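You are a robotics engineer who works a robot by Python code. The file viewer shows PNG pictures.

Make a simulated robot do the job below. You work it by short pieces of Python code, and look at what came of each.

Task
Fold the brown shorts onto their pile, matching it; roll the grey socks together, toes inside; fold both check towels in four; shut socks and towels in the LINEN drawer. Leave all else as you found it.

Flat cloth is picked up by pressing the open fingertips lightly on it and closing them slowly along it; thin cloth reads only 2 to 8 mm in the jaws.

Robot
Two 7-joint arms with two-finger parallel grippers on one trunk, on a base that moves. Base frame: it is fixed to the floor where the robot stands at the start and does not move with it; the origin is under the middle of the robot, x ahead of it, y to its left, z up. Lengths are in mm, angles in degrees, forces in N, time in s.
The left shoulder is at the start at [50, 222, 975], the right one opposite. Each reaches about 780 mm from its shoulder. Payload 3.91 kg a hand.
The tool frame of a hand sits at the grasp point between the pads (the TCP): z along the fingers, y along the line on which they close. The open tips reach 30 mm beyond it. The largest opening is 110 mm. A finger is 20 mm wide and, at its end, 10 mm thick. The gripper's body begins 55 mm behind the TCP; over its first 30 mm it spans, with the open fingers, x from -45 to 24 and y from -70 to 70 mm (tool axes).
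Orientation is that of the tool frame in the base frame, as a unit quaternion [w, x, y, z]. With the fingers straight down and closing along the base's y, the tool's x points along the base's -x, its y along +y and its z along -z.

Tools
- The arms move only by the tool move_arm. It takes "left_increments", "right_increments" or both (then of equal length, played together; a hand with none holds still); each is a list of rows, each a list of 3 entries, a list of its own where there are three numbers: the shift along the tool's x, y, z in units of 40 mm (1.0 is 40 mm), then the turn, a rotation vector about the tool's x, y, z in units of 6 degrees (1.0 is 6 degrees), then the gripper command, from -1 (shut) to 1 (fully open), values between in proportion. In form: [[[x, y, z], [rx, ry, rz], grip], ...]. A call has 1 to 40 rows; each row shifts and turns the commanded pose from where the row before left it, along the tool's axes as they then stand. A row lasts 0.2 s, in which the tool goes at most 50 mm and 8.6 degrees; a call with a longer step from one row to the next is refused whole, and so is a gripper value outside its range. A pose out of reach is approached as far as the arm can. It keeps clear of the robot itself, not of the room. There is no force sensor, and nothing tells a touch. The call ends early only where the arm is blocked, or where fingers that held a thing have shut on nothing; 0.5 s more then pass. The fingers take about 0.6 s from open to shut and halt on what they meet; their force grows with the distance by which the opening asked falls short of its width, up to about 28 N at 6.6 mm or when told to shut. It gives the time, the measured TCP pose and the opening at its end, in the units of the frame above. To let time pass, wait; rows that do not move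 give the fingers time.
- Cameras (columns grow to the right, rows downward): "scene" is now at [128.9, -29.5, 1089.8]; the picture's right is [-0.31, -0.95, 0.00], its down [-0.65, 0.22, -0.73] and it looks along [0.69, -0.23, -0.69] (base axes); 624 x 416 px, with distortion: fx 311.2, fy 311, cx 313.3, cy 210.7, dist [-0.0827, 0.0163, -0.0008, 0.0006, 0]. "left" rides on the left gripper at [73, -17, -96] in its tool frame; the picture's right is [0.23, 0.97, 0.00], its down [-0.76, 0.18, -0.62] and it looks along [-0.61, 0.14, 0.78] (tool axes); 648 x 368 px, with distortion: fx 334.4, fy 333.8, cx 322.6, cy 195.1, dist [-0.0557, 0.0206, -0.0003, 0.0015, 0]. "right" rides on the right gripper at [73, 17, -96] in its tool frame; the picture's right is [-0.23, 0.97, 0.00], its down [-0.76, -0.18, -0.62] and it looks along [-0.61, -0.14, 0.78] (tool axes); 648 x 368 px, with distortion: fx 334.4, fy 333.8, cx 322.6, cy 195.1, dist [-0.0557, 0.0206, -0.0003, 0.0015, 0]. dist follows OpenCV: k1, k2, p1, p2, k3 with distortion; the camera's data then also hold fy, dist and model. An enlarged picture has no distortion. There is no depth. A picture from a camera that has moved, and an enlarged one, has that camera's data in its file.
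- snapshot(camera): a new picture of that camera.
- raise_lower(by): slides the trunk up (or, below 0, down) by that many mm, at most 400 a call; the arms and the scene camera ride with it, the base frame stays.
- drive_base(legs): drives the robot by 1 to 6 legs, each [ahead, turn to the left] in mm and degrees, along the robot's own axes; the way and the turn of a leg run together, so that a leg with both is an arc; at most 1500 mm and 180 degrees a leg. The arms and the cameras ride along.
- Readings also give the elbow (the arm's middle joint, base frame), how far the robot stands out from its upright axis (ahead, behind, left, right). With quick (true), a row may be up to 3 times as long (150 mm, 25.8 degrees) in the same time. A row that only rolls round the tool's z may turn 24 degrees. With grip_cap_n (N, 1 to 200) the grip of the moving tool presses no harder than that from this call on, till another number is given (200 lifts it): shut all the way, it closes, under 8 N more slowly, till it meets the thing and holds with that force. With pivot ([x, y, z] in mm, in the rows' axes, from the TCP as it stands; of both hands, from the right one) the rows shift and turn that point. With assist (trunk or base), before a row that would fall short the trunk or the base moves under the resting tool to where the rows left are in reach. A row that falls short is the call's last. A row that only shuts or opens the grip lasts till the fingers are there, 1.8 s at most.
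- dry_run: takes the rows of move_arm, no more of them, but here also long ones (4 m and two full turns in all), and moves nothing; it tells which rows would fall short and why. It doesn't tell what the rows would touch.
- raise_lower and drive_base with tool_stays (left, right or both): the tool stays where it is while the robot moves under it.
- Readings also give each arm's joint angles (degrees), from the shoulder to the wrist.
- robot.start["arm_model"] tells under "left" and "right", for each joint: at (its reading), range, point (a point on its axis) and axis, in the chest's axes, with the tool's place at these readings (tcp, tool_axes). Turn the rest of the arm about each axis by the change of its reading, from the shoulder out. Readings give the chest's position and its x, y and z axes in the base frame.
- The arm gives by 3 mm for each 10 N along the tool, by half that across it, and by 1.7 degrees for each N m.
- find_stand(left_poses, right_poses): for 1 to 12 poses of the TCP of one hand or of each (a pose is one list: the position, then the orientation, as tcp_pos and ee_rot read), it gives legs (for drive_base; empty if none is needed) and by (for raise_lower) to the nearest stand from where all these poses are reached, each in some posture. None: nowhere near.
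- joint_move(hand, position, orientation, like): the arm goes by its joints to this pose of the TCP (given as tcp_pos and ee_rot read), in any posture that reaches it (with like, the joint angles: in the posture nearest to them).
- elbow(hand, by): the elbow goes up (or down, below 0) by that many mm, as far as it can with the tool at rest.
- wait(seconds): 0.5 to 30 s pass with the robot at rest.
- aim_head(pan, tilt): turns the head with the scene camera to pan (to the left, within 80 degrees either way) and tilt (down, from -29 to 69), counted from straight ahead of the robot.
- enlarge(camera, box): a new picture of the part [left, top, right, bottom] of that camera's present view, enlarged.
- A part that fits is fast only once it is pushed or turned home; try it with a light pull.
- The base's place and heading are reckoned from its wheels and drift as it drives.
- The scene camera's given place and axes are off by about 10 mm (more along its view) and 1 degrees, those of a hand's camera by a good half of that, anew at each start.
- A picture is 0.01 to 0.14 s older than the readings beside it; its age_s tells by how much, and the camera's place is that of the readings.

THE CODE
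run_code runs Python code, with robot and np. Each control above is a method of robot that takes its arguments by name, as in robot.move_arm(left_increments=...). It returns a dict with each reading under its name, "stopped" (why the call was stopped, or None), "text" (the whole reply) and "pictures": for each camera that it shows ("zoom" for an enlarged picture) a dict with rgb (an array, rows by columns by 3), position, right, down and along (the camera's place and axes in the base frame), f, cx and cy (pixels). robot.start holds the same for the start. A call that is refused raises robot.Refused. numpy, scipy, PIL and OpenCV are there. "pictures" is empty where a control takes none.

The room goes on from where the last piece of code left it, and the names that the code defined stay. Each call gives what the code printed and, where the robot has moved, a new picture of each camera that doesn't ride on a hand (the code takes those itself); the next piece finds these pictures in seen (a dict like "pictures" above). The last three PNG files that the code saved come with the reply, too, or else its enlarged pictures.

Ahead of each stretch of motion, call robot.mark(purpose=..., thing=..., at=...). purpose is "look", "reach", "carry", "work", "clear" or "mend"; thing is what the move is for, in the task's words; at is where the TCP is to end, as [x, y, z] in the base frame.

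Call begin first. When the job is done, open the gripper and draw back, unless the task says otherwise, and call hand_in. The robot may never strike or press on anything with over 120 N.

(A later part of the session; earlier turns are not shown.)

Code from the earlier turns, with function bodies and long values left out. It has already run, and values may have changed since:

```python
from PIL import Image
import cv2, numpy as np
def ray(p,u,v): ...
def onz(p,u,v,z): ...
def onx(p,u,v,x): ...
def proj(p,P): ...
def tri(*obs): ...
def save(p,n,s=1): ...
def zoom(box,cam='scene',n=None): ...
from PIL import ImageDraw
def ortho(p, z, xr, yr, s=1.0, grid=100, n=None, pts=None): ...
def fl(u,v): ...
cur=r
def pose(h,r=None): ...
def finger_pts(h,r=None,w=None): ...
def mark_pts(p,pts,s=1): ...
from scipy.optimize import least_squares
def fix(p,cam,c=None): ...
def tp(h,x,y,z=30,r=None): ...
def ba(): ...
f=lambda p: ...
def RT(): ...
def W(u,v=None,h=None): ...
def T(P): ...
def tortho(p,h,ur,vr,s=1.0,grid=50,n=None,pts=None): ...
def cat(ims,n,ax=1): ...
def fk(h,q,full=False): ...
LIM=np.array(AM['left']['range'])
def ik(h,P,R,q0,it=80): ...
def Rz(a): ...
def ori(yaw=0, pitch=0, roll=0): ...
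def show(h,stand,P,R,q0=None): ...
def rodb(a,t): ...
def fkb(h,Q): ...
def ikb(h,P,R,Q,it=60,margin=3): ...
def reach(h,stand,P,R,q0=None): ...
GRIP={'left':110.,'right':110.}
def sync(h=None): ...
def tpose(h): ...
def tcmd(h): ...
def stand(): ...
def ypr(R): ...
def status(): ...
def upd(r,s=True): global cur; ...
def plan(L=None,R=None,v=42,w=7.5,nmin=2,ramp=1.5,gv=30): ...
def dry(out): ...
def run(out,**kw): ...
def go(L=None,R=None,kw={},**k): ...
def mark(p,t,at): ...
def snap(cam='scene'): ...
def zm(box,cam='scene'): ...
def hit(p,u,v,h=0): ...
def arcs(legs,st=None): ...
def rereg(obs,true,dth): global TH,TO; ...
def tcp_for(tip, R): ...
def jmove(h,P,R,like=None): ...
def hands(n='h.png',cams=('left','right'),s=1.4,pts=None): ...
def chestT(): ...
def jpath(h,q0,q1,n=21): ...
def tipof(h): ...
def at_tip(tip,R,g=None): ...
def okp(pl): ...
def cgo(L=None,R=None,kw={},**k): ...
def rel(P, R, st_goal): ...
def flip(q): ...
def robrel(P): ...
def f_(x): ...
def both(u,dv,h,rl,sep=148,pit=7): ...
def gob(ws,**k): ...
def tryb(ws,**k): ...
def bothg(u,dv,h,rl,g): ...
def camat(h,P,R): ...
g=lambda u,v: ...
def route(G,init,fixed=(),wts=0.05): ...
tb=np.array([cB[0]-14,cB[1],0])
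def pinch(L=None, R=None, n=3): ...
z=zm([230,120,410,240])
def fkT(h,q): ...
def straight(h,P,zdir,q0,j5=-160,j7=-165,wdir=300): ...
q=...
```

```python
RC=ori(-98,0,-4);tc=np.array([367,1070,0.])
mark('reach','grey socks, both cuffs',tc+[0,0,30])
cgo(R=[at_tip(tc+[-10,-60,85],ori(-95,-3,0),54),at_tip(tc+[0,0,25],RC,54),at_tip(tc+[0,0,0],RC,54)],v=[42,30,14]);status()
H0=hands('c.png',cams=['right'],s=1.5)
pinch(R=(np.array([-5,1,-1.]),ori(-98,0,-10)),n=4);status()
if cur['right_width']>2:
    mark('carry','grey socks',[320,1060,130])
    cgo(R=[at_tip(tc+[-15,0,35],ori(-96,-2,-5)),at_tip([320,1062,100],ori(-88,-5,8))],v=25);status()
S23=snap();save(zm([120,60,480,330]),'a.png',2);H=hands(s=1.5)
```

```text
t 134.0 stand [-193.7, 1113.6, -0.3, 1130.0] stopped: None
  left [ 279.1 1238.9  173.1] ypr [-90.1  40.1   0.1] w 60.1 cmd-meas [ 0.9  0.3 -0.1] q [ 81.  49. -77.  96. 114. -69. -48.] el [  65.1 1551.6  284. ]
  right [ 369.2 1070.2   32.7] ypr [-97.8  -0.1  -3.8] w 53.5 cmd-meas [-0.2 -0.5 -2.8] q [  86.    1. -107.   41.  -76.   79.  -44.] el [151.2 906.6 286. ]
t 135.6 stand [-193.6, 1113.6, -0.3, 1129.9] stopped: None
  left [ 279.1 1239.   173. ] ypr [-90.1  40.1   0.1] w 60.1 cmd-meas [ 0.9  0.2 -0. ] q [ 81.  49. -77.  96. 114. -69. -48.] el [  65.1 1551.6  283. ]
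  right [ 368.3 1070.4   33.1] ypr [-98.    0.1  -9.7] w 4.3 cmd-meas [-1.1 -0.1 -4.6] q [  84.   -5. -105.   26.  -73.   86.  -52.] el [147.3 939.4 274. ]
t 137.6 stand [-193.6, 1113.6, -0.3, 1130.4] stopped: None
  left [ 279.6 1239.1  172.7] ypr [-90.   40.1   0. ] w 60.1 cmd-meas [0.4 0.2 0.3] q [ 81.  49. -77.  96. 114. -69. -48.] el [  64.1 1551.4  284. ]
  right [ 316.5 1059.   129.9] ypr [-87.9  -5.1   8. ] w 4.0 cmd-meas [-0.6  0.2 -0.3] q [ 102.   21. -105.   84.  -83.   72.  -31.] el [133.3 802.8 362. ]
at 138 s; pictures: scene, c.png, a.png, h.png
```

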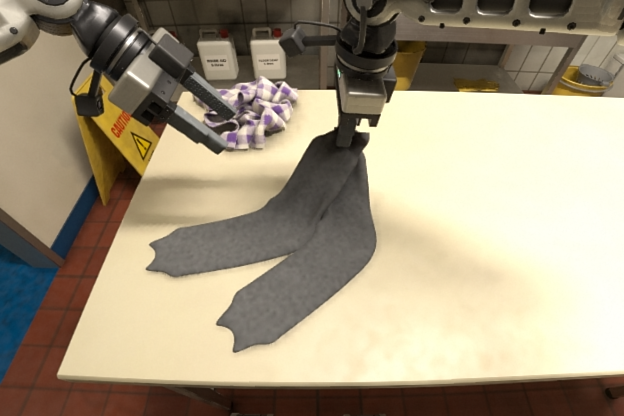

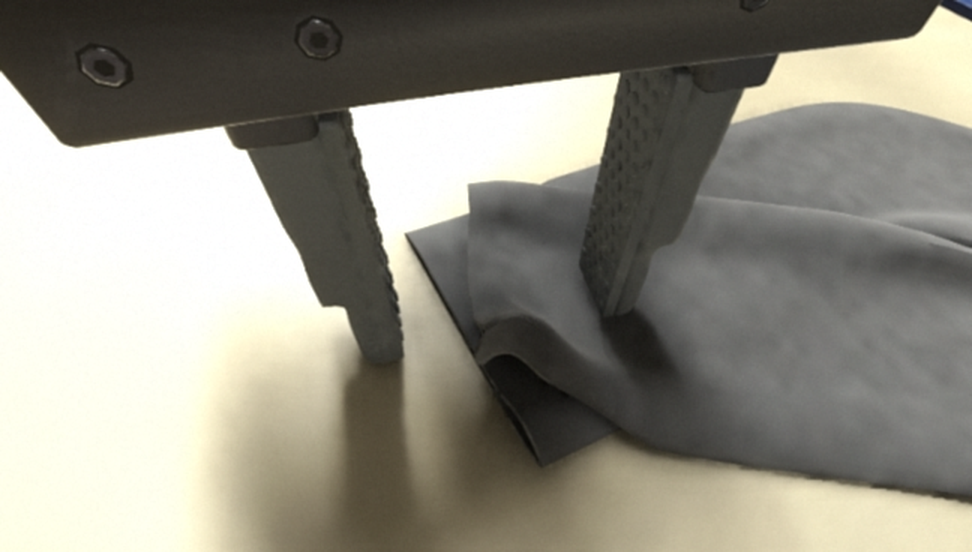

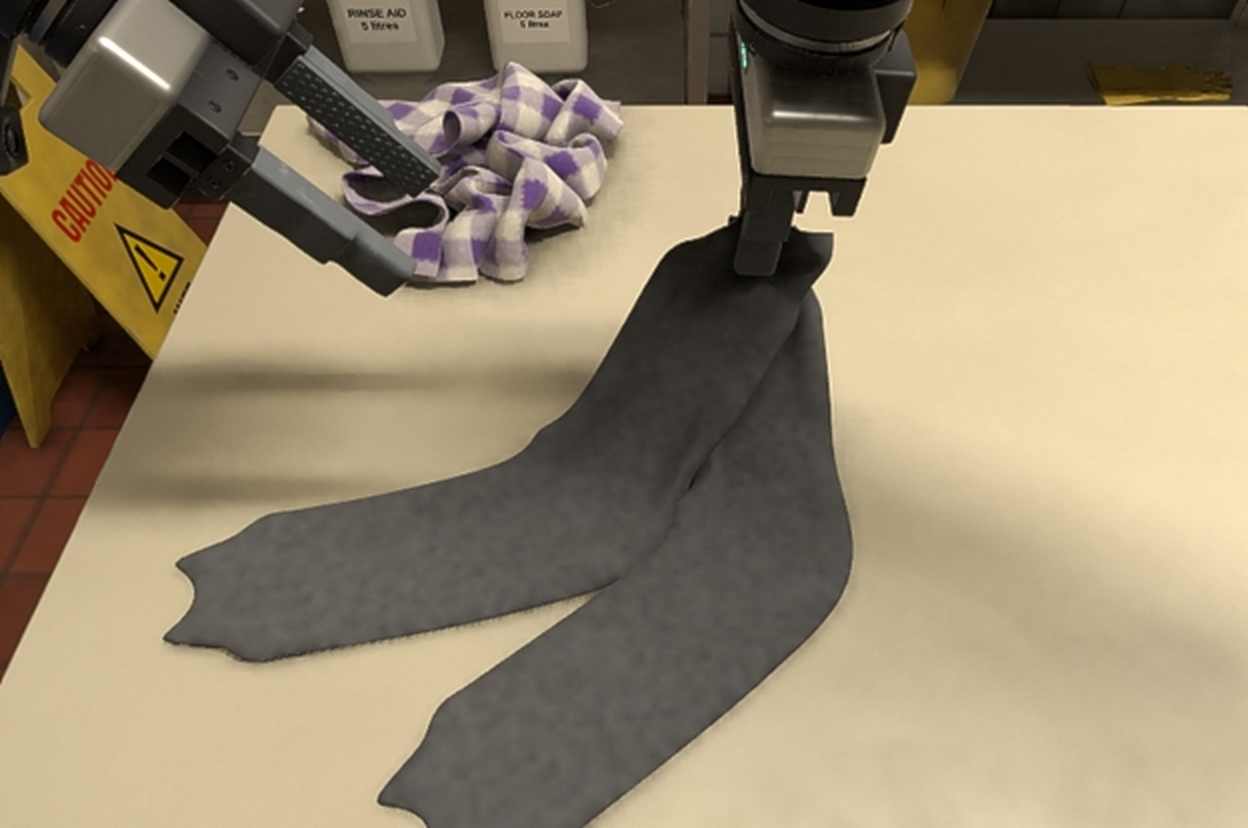

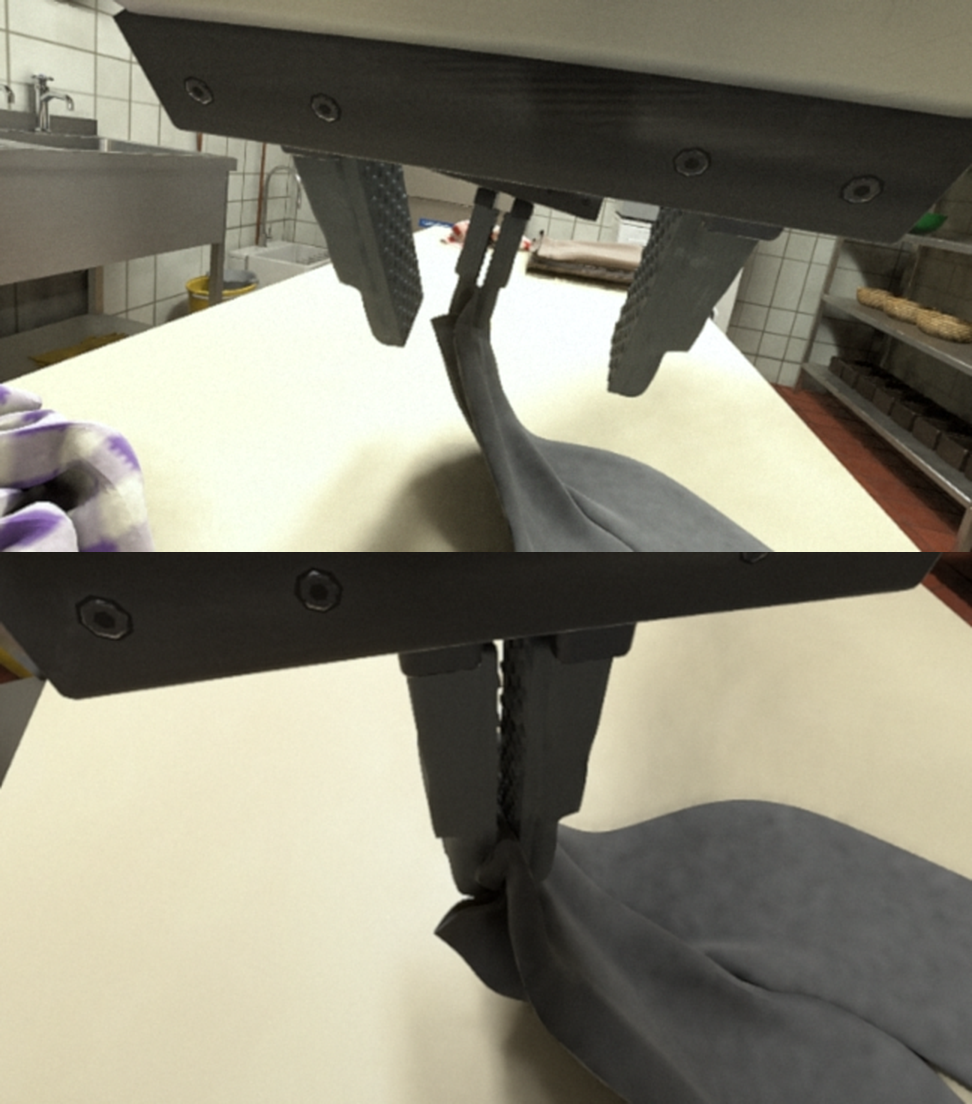

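```python
RH=ori(-76,-5,30)
mark('carry','grey socks',[230,880,560])
cgo(R=[at_tip([260,1040,240],ori(-82,-5,18)),at_tip([245,990,360],ori(-78,-5,26)),at_tip([245,880,440],RH)],v=34)
upd(robot.raise_lower(by=100));upd(robot.aim_head(pan=-12,tilt=32));status()
S24=snap();save(S24,'a.png',2);H=hands(s=1.5)
```

```text
t 143.9 stand [-193.6, 1113.6, -0.3, 1228.8] stopped: None
  left [ 279.6 1238.9  272.7] ypr [-90.   40.1   0. ] w 60.1 cmd-meas [0. 0. 0.] q [ 82.  49. -77.  96. 114. -69. -48.] el [  65.1 1551.6  383. ]
  right [230.8 873.8 565.9] ypr [-76.1  -5.1  29.9] w 4.0 cmd-meas [0. 0. 0.] q [135.  53. -86.  92. -70.  99. -59.] el [ -9.2 669.3 549. ]
at 144 s; pictures: scene, a.png, h.png
```

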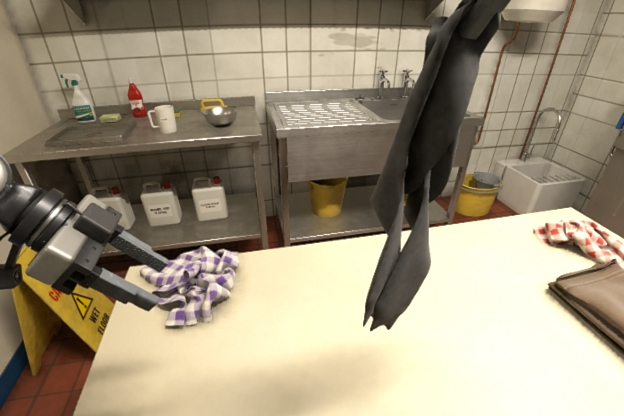

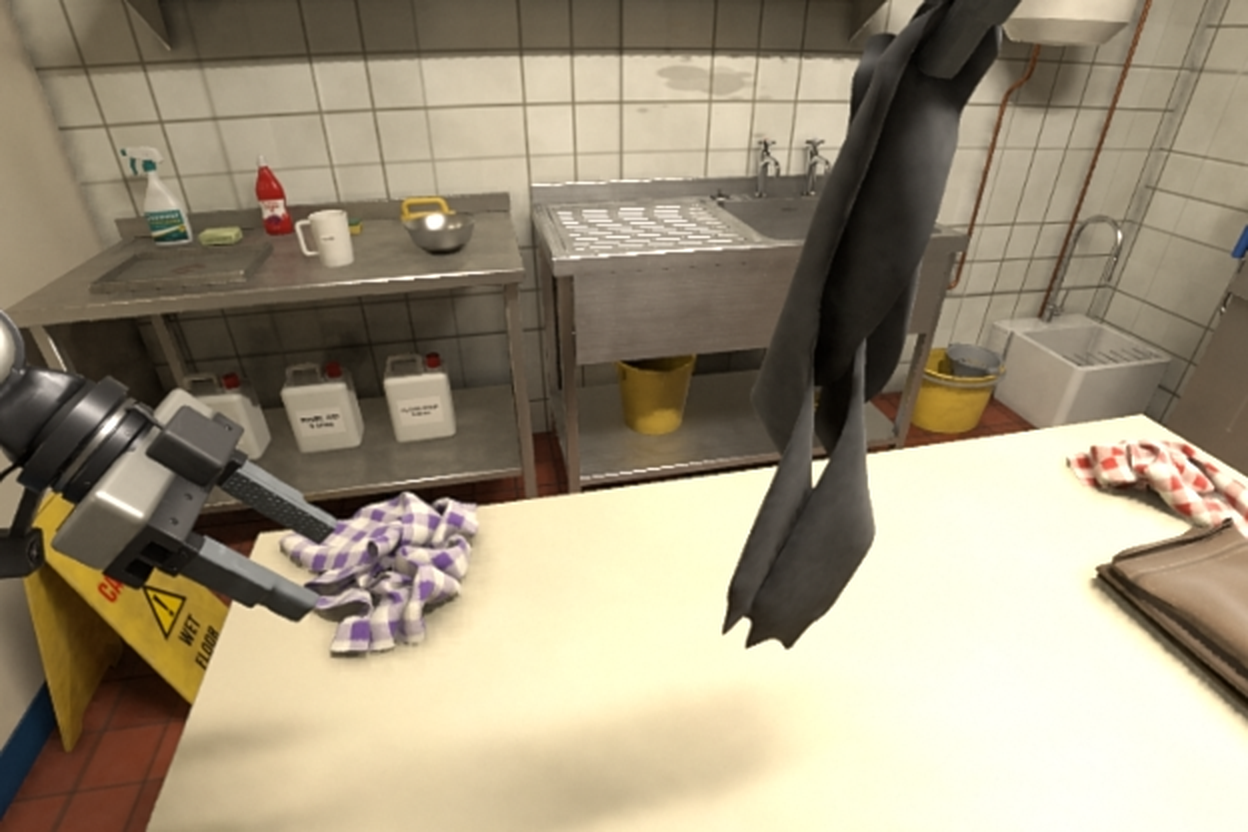

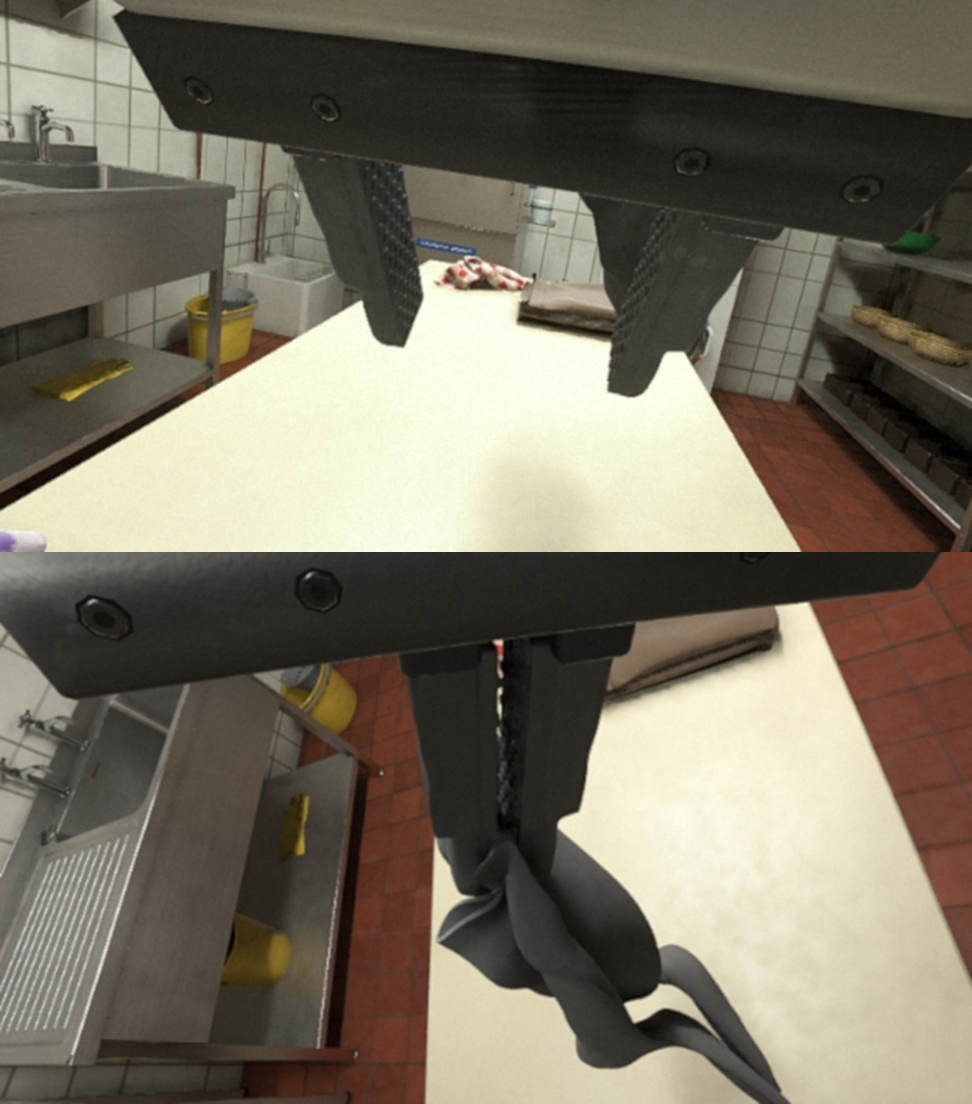

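```python
Za=zm([290,150,500,340]);save(Za,'a.png',2)
Zb=zm([80,0,330,150],'right');save(Zb,'b.png',2);print(Zb['rgb'].shape,Za['rgb'].shape)
Zc=zm([150,150,330,260],'left');save(Zc,'c.png',1.5)
```

```text
(372, 648, 3) (414, 624, 3)
at 147 s; pictures: a.png, b.png, c.png
```

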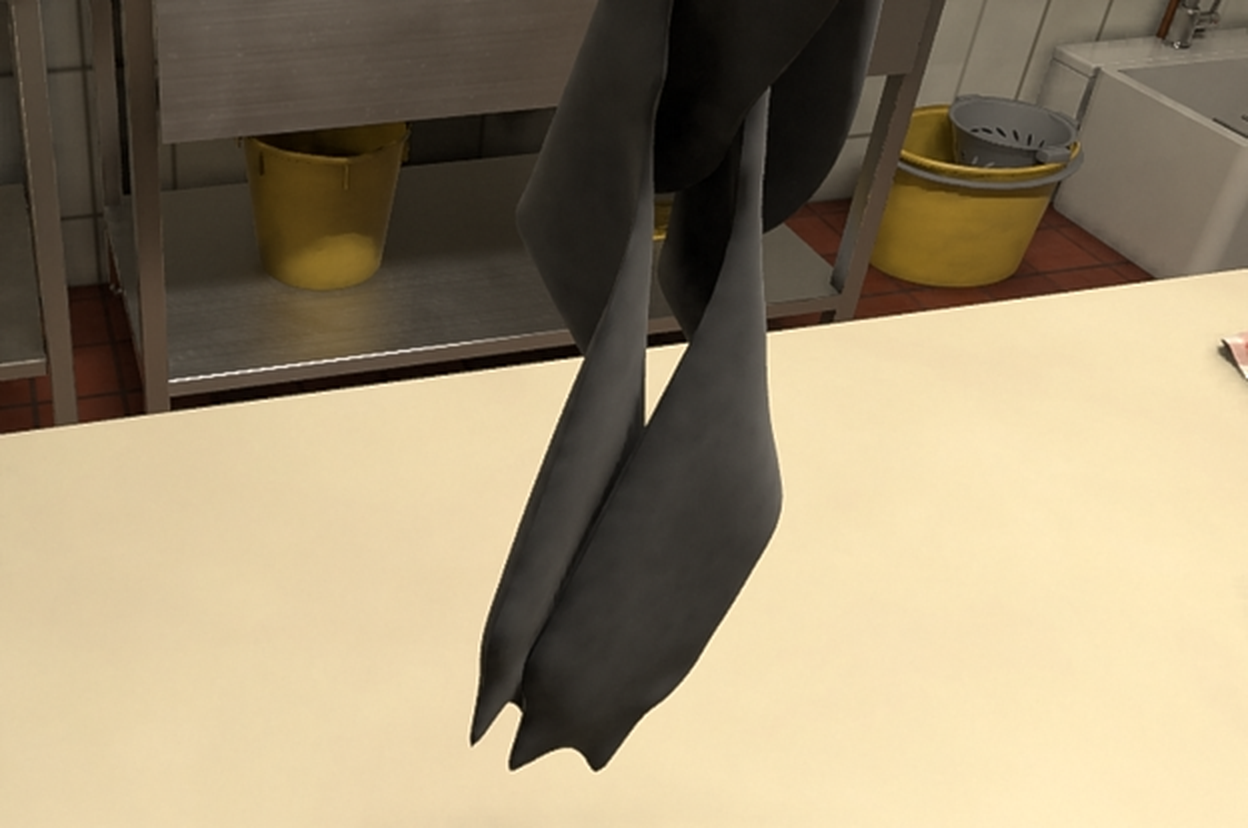

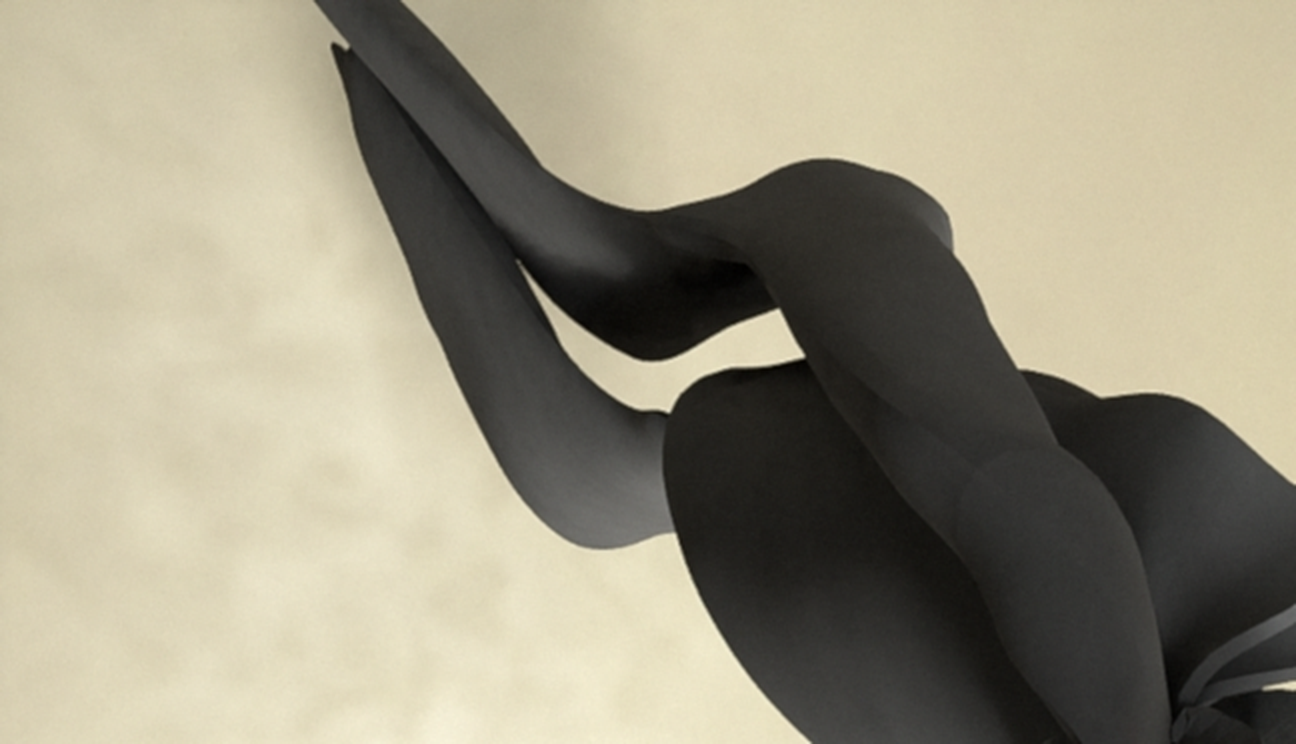

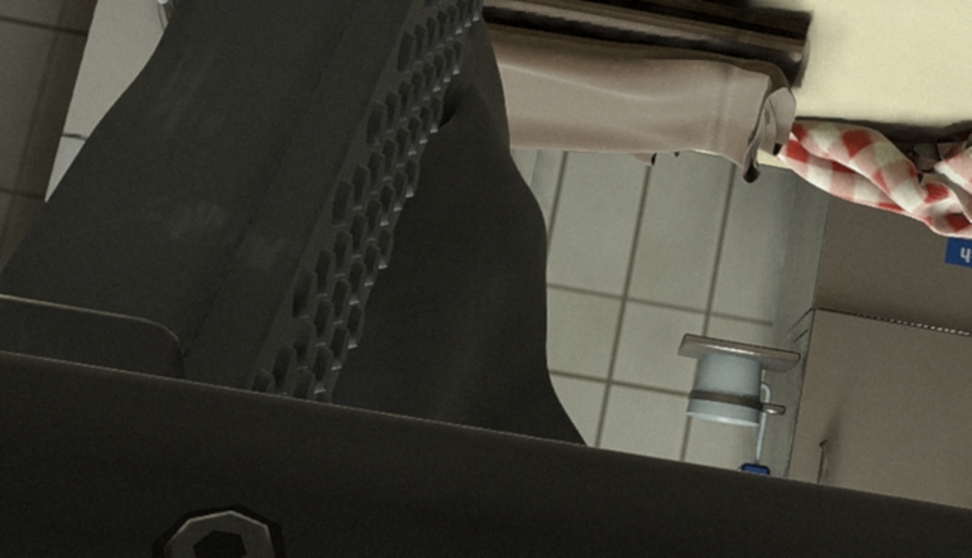

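```python
X,e=tri((Za,512/2,769/2),(Zb,335/2,44/2));print(T(X),e)
X,e=tri((Za,598/2,769/2),(Zb,335/2,44/2));print(T(X),e)
qs,(ps,rs,pts)=straight('left',np.array([245,1025,165.]),[.3,-.91,-.3],[80,30,-90,100],j5=-157,j7=-165)
print(np.round(qs),ps,'x',np.round(rs[:,0],2).tolist(),'y',np.round(rs[:,1],2).tolist(),'z',np.round(rs[:,2],2).tolist(),'el',pts[3])
p,r,_=jpath('left',np.array(cur['left_joint angles']),qs);print(p[::2])
```

```text
[200.1 954.3 190.5] [5.0, 5.0]
[191.4 944.2 207.9] [17.1, 17.1]
[  68.   29. -100.   98. -157.    0. -165.] [ 251.3 1028.2  162.4] x [0.41, 0.37, -0.83] y [0.87, 0.11, 0.47] z [0.26, -0.92, -0.28] el [ 107.5 1461.5  305.6]
[[ 280.1 1235.5  272.5]
 [ 340.9 1259.1  235.4]
 [ 395.2 1275.2  232.7]
 [ 432.9 1271.3  254.8]
 [ 446.5 1243.4  286. ]
 [ 433.9 1196.5  309.7]
 [ 399.3 1141.8  313.8]
 [ 352.6 1092.1  293.9]
 [ 306.3 1056.2  254.5]
 [ 270.9 1036.4  206.3]
 [ 251.3 1028.2  162.4]]
at 147 s; pictures: none, as the robot has not moved
```

```python
mark('reach','grey socks, toes',ps)
jmove('left',ps,rs,like=qs);status();print(cur['left_joint angles'])
S25=snap();save(S25,'a.png',2);H=hands(s=1.5)
roll=lambda n,d=20:[[[0,0,0],[0,0,d/6],GRIP['left']/55-1]]*n
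print(robot.dry_run(left_increments=roll(32))['text'])
```

```text
t 154.0 stand [-193.6, 1113.6, -0.3, 1230.2] stopped: None
  left [ 251.2 1027.8  162.1] ypr [-83.1  71.2  28.2] w 60.1 cmd-meas [0. 0. 0.] q [  68.   28.  -99.   97. -148.    0. -174.] el [ 107.8 1461.7  305. ]
  right [230.8 873.8 566. ] ypr [-76.1  -5.1  29.9] w 4.0 cmd-meas [ 0.   0.  -0.1] q [135.  53. -86.  92. -70.  99. -59.] el [-10.3 669.2 550. ]
[67.9, 28.3, -99.3, 97.1, -148.5, 0.1, -173.6]
left hand would fall short: row 1, 2, 3, 4, 5, 6, 7, 8, 9, 10, 11, 17, 18, 19, 20, 21, 22, 23, 24, 25 (row 1: joint 5, 7 at its end (1 is at the shoulder); short by 1.0 mm and 5.0 degrees; another posture of the arm reaches the last pose; with assist the robot looks for a place from which the rows are in reach)
at 154 s; pictures: scene, a.png, h.png
```

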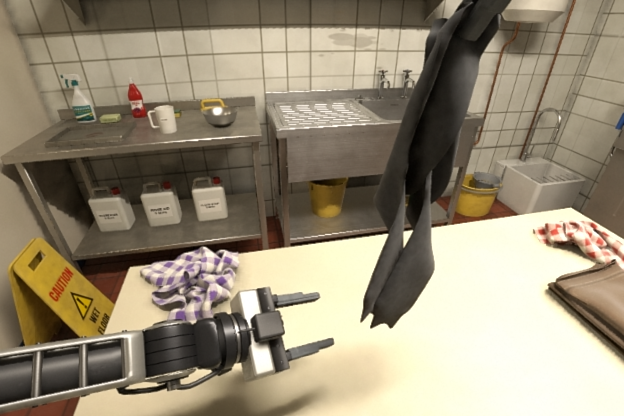

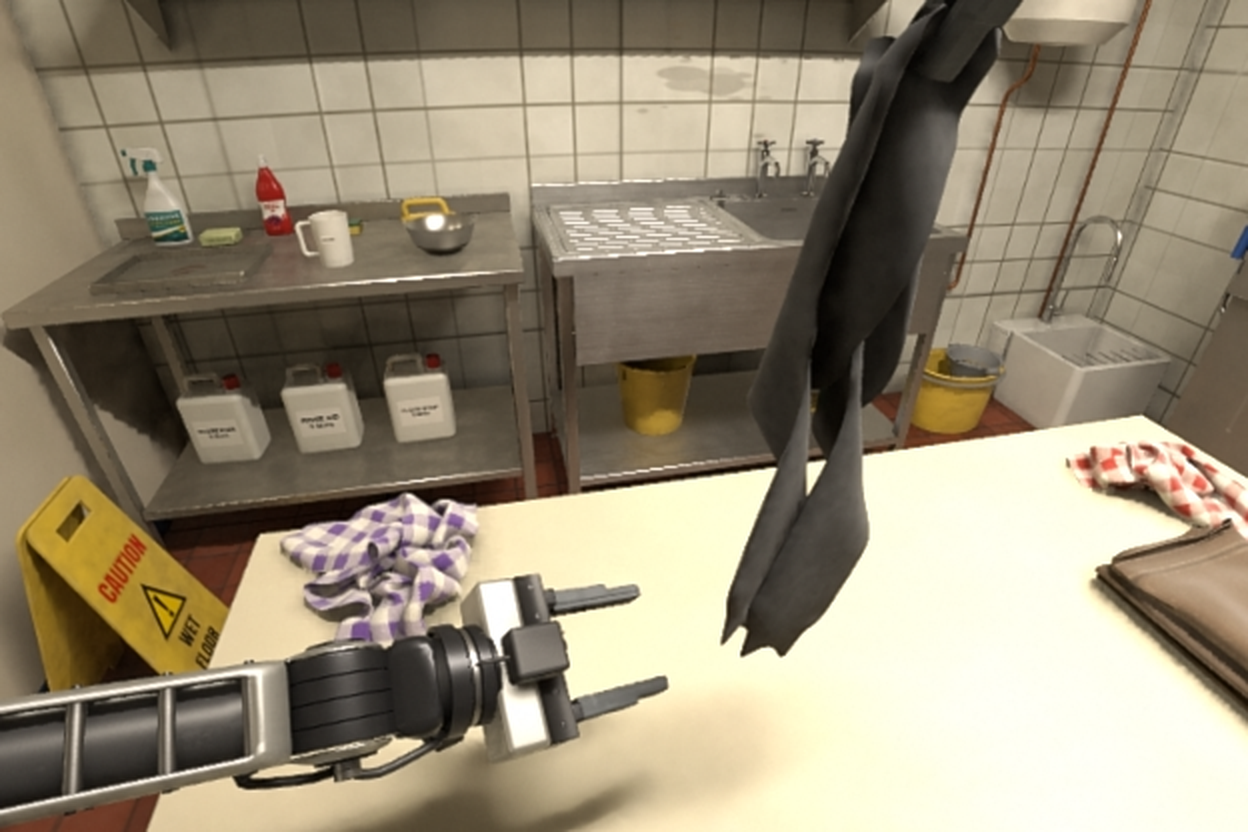

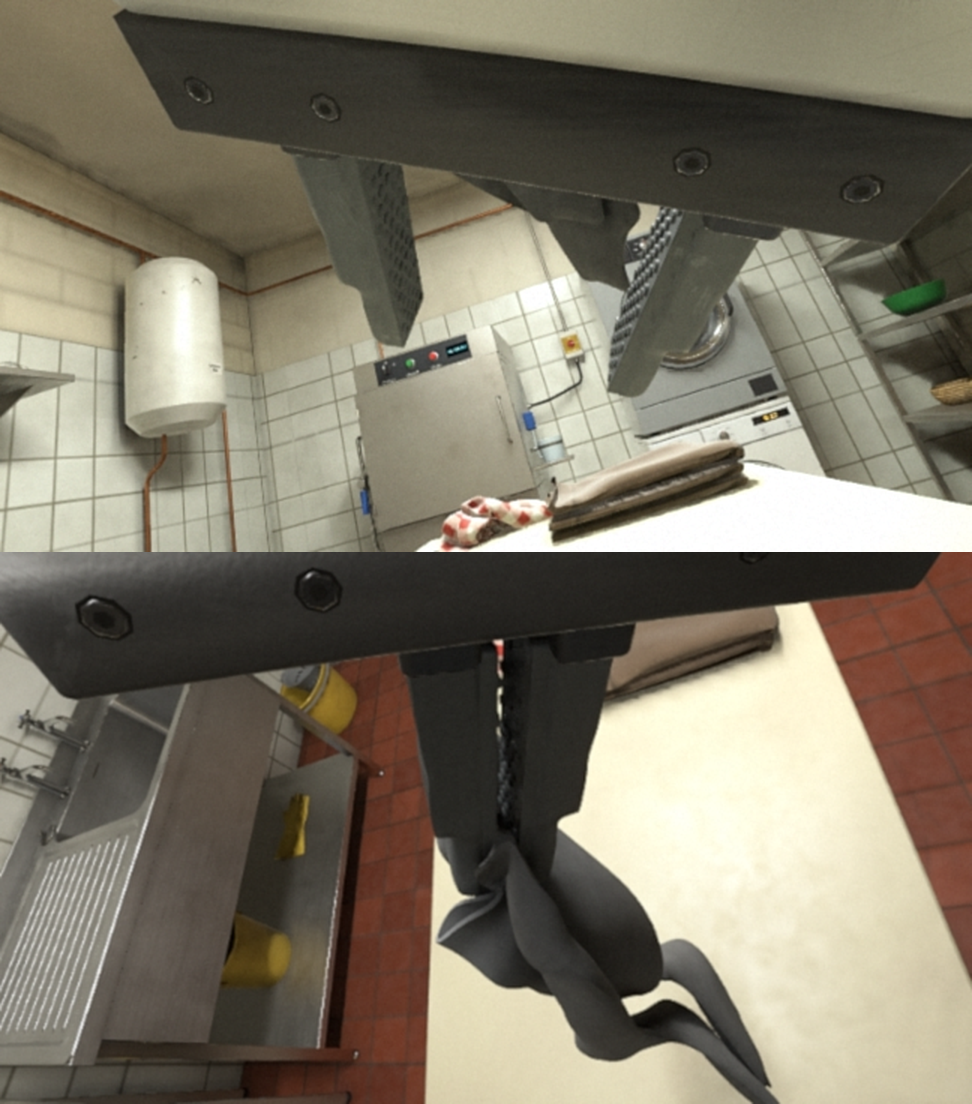

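```python
print(robot.dry_run(left_increments=roll(33,-20))['text'])
print(robot.dry_run(left_increments=roll(40,-8))['text'])
Za=zm([270,240,450,360]);save(Za,'a.png',2)
Zb=zm([80,0,330,150],'right');save(Zb,'b.png',1.5)
Zc=zm([200,190,400,305],'left');save(Zc,'c.png',1.5)
```

```text
every row is in reach
every row is in reach
at 154 s; pictures: scene, a.png, b.png, c.png
```

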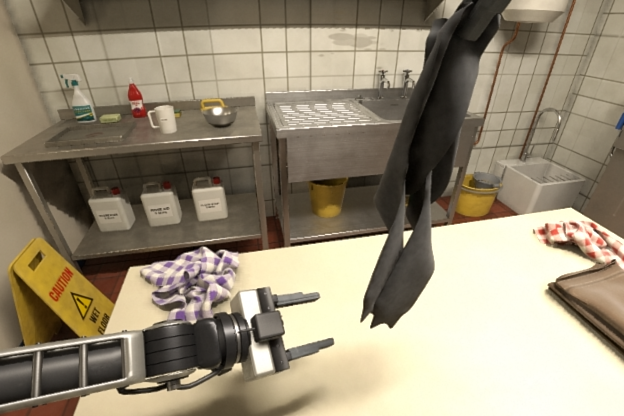

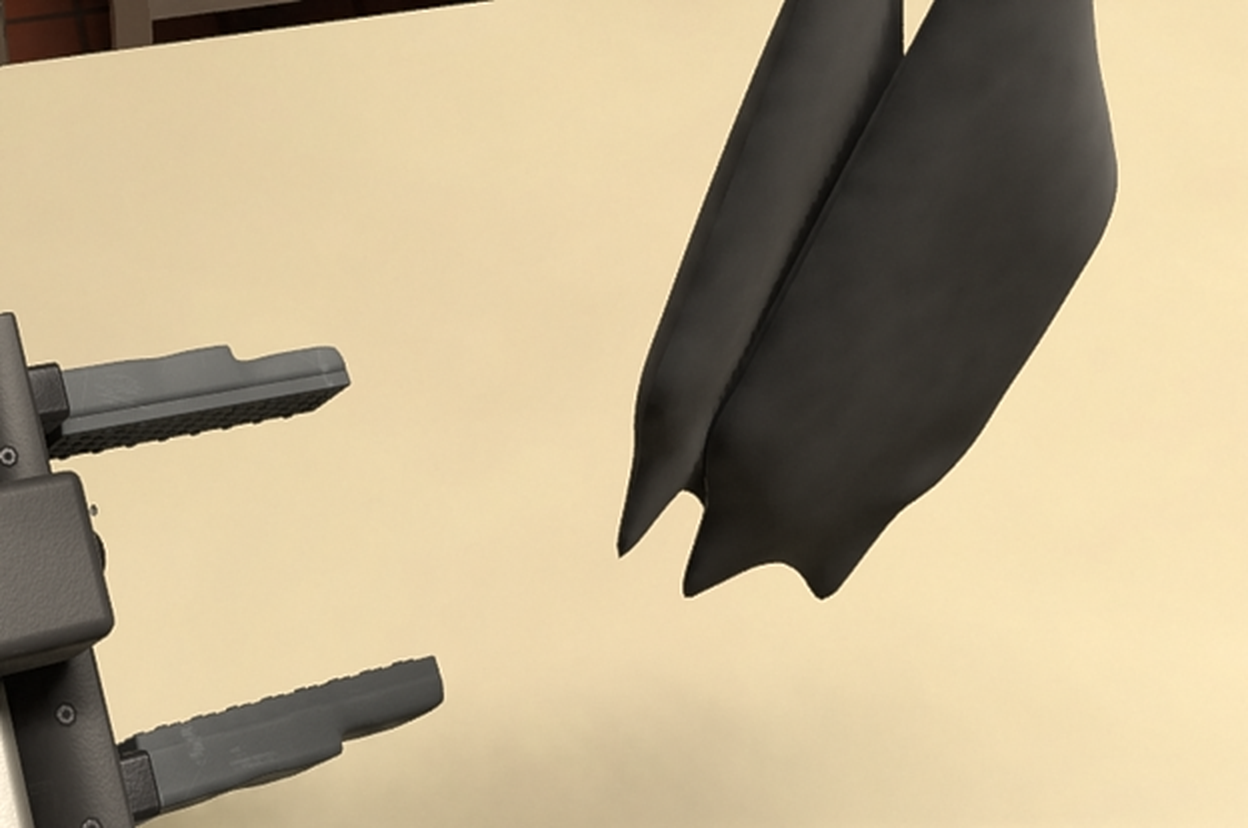

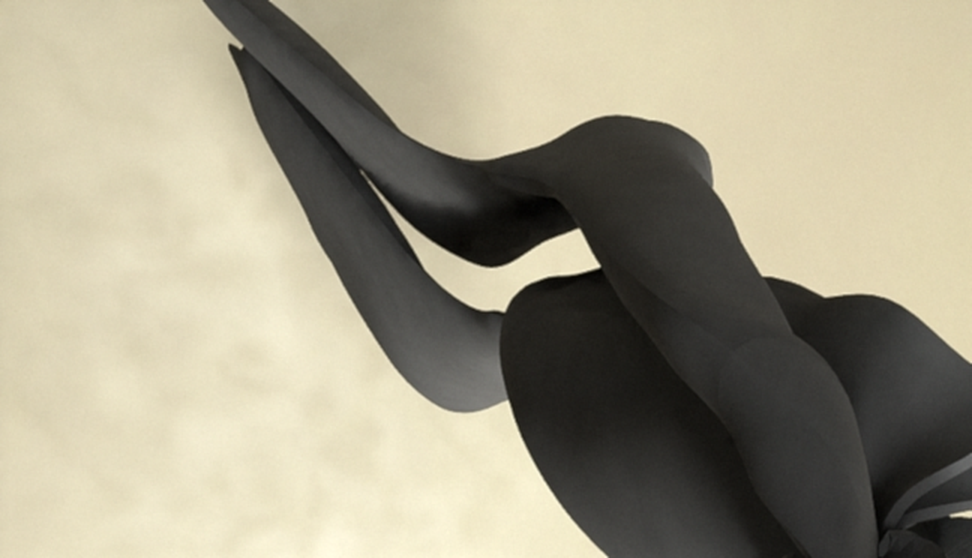

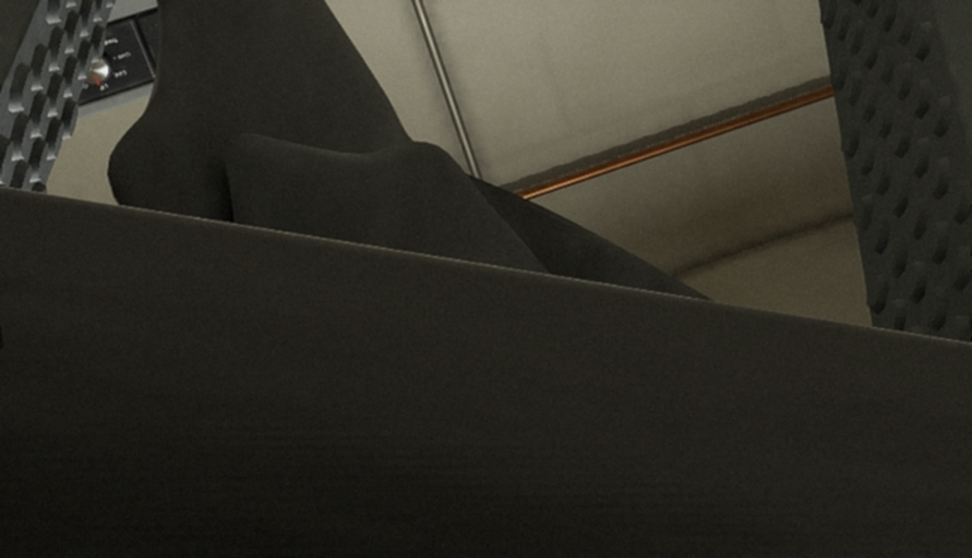

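```python
def bright(p,n,s=2,g=0.55):
    q=dict(p);q['rgb']=(255*(p['rgb']/255.)**g).astype(np.uint8);save(q,n,s);return q
Zc=zm([170,155,390,280],'left');bright(Zc,'c.png')
im=Image.open('c.png');d=ImageDraw.Draw(im)
for (u,v),col in zip([(620,556),(688,596),(822,598)],['red','lime','blue']):
    o,dd=ray(Za,u/2,v/2);P=np.array([o+dd*t for t in np.arange(300,560,10)]);uv=proj(Zc,P)*2
    d.line([tuple(x) for x in uv],fill=col)
    for x,t in zip(uv[::2],np.arange(300,560,20)): d.text(tuple(x),str(t),fill=col)
    print([T(o+dd*t).round().tolist() for t in(400,440,480)])
im.save('c.png')
```

```text
[[181.0, 975.0, 234.0], [203.0, 964.0, 203.0], [226.0, 953.0, 172.0]]
[[172.0, 965.0, 232.0], [194.0, 953.0, 200.0], [215.0, 941.0, 169.0]]
[[164.0, 944.0, 235.0], [185.0, 930.0, 204.0], [206.0, 915.0, 173.0]]
at 154 s; pictures: c.png
```

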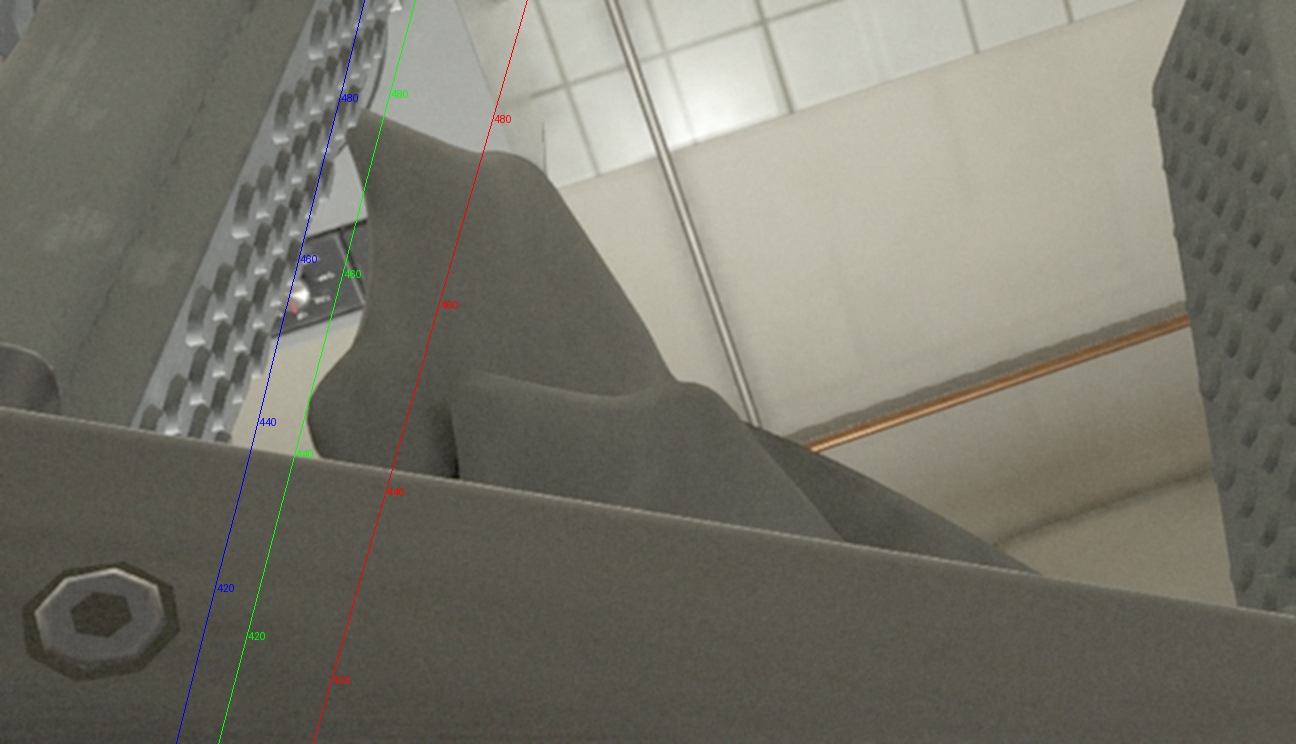

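```python
t0=tipof('right');Rr=tcmd('right')[1]
mark('carry','grey socks, toes into the left fingers',t0+[34,102,-23])
cgo(R=[at_tip(t0+[30,70,8],Rr),at_tip(t0+[35,102,-10],Rr),at_tip(t0+[35,102,-48],Rr)],L=[(None,None,80),(None,None),(None,None)],v=[20,14,12],ramp=2)
upd(robot.wait(seconds=1.0),False);status()
Za=zm([220,190,430,380]);bright(Za,'a.png',2,.7);H=hands(s=1.6)
```

```text
t 157.6 stand [-193.6, 1113.6, -0.3, 1230.9] stopped: None
  left [ 251.3 1027.8  162.2] ypr [-83.1  71.1  28.2] w 79.9 cmd-meas [-0.1 -0.  -0.1] q [  68.   28.  -99.   97. -149.    0. -174.] el [ 107.9 1460.7  305. ]
  right [266.1 976.4 517.9] ypr [-76.1  -5.1  29.9] w 4.0 cmd-meas [-0.3 -0.6  0.1] q [129.  40. -89.  95. -74.  88. -47.] el [ 38.3 715.5 562. ]
at 158 s; pictures: scene, a.png, h.png
```

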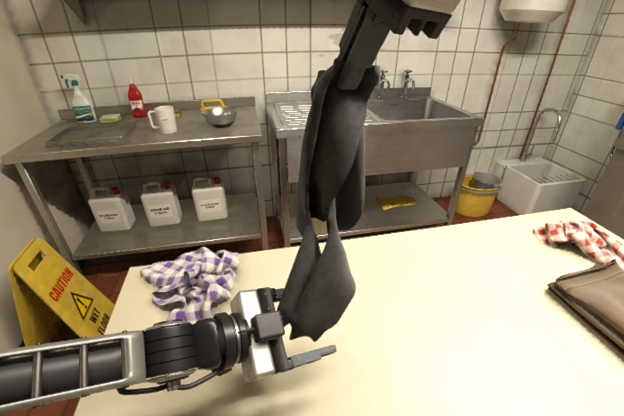

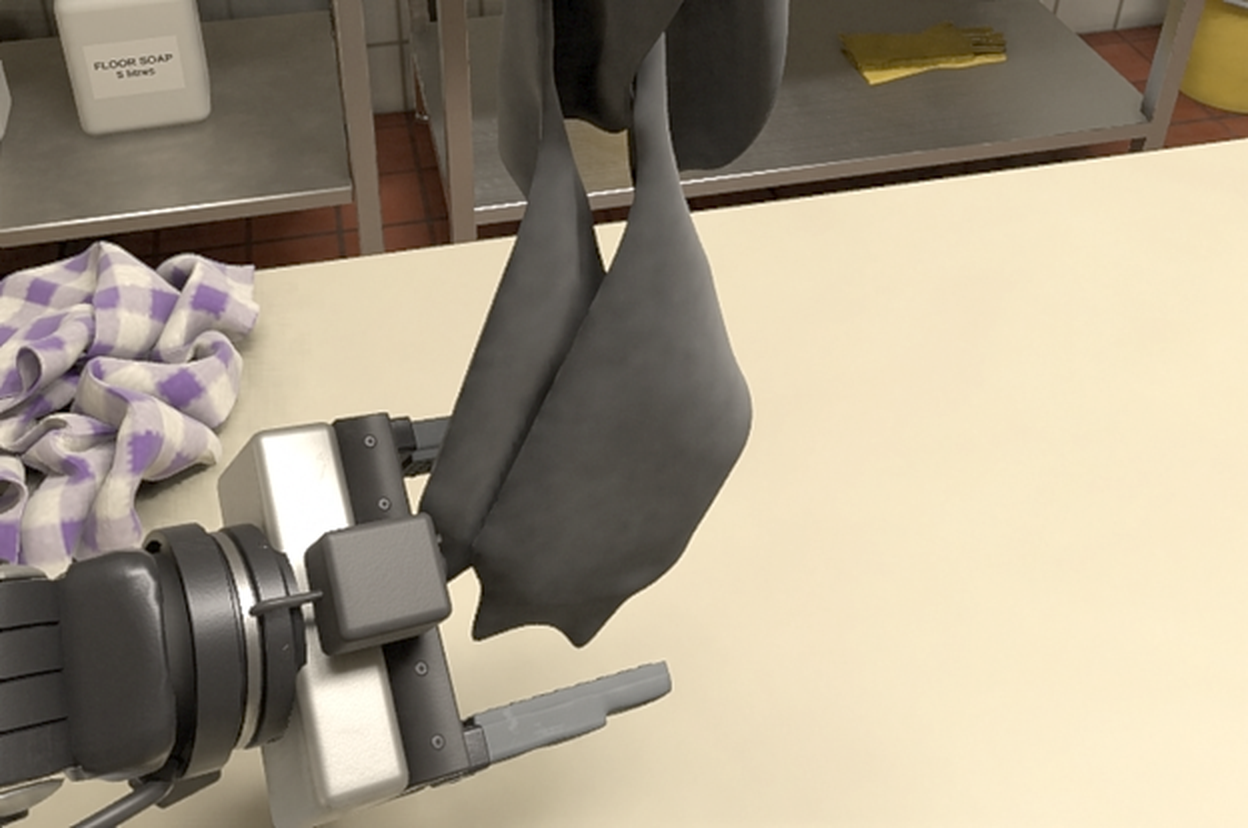

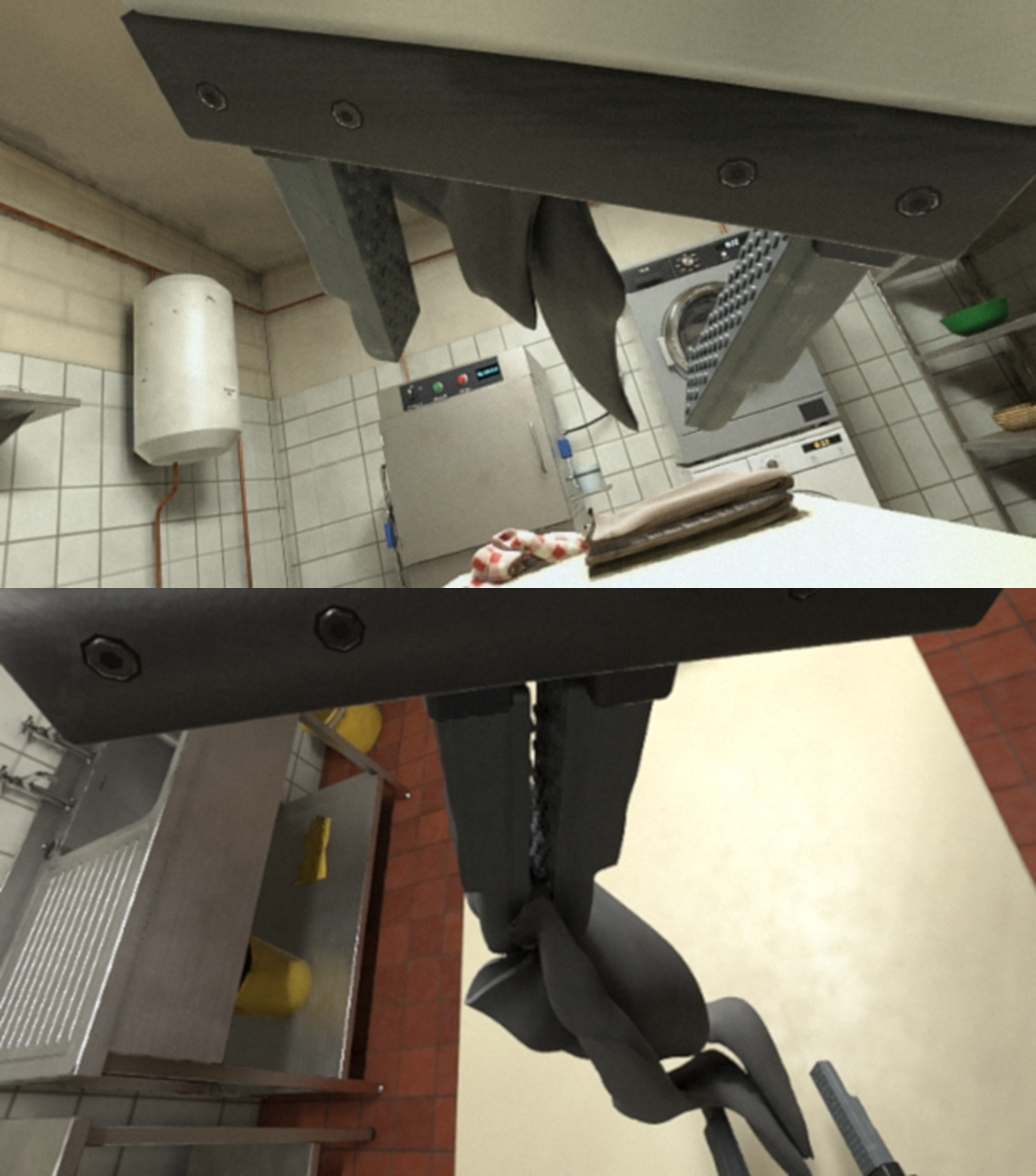

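```python
def tool(h,X):
    P,R=pose(h);return R.T@(X-P)
g=lambda u,v,s=1.6:(647-u/s,367-v/s)
for n,a_,b_ in[('A heel horn',(581,646),(637,429)),('A n horn',(475,638),(622,300))]:
    X,e=tri((Za,a_[0]/2,a_[1]/2),(H['left'],*g(*b_)));print(n,tool('left',X),e)
Zc=zm([230,85,430,270],'left');q=bright(Zc,'c.png')
im=mark_pts(q,[tp('left',x,y,z) for x in(10,-10) for y in(0,) for z in(30,10,-10,-30,-50)],2);im.save('c.png')
Zb=zm([110,0,260,90],'right');bright(Zb,'b.png',1.5,.7)
```

```text
A heel horn [ 20.6 -26.9  16.6] [0.0, 0.0]
A n horn [ 15.9 -16.1 -25.5] [0.1, 0.1]
at 158 s; pictures: c.png, b.png
```

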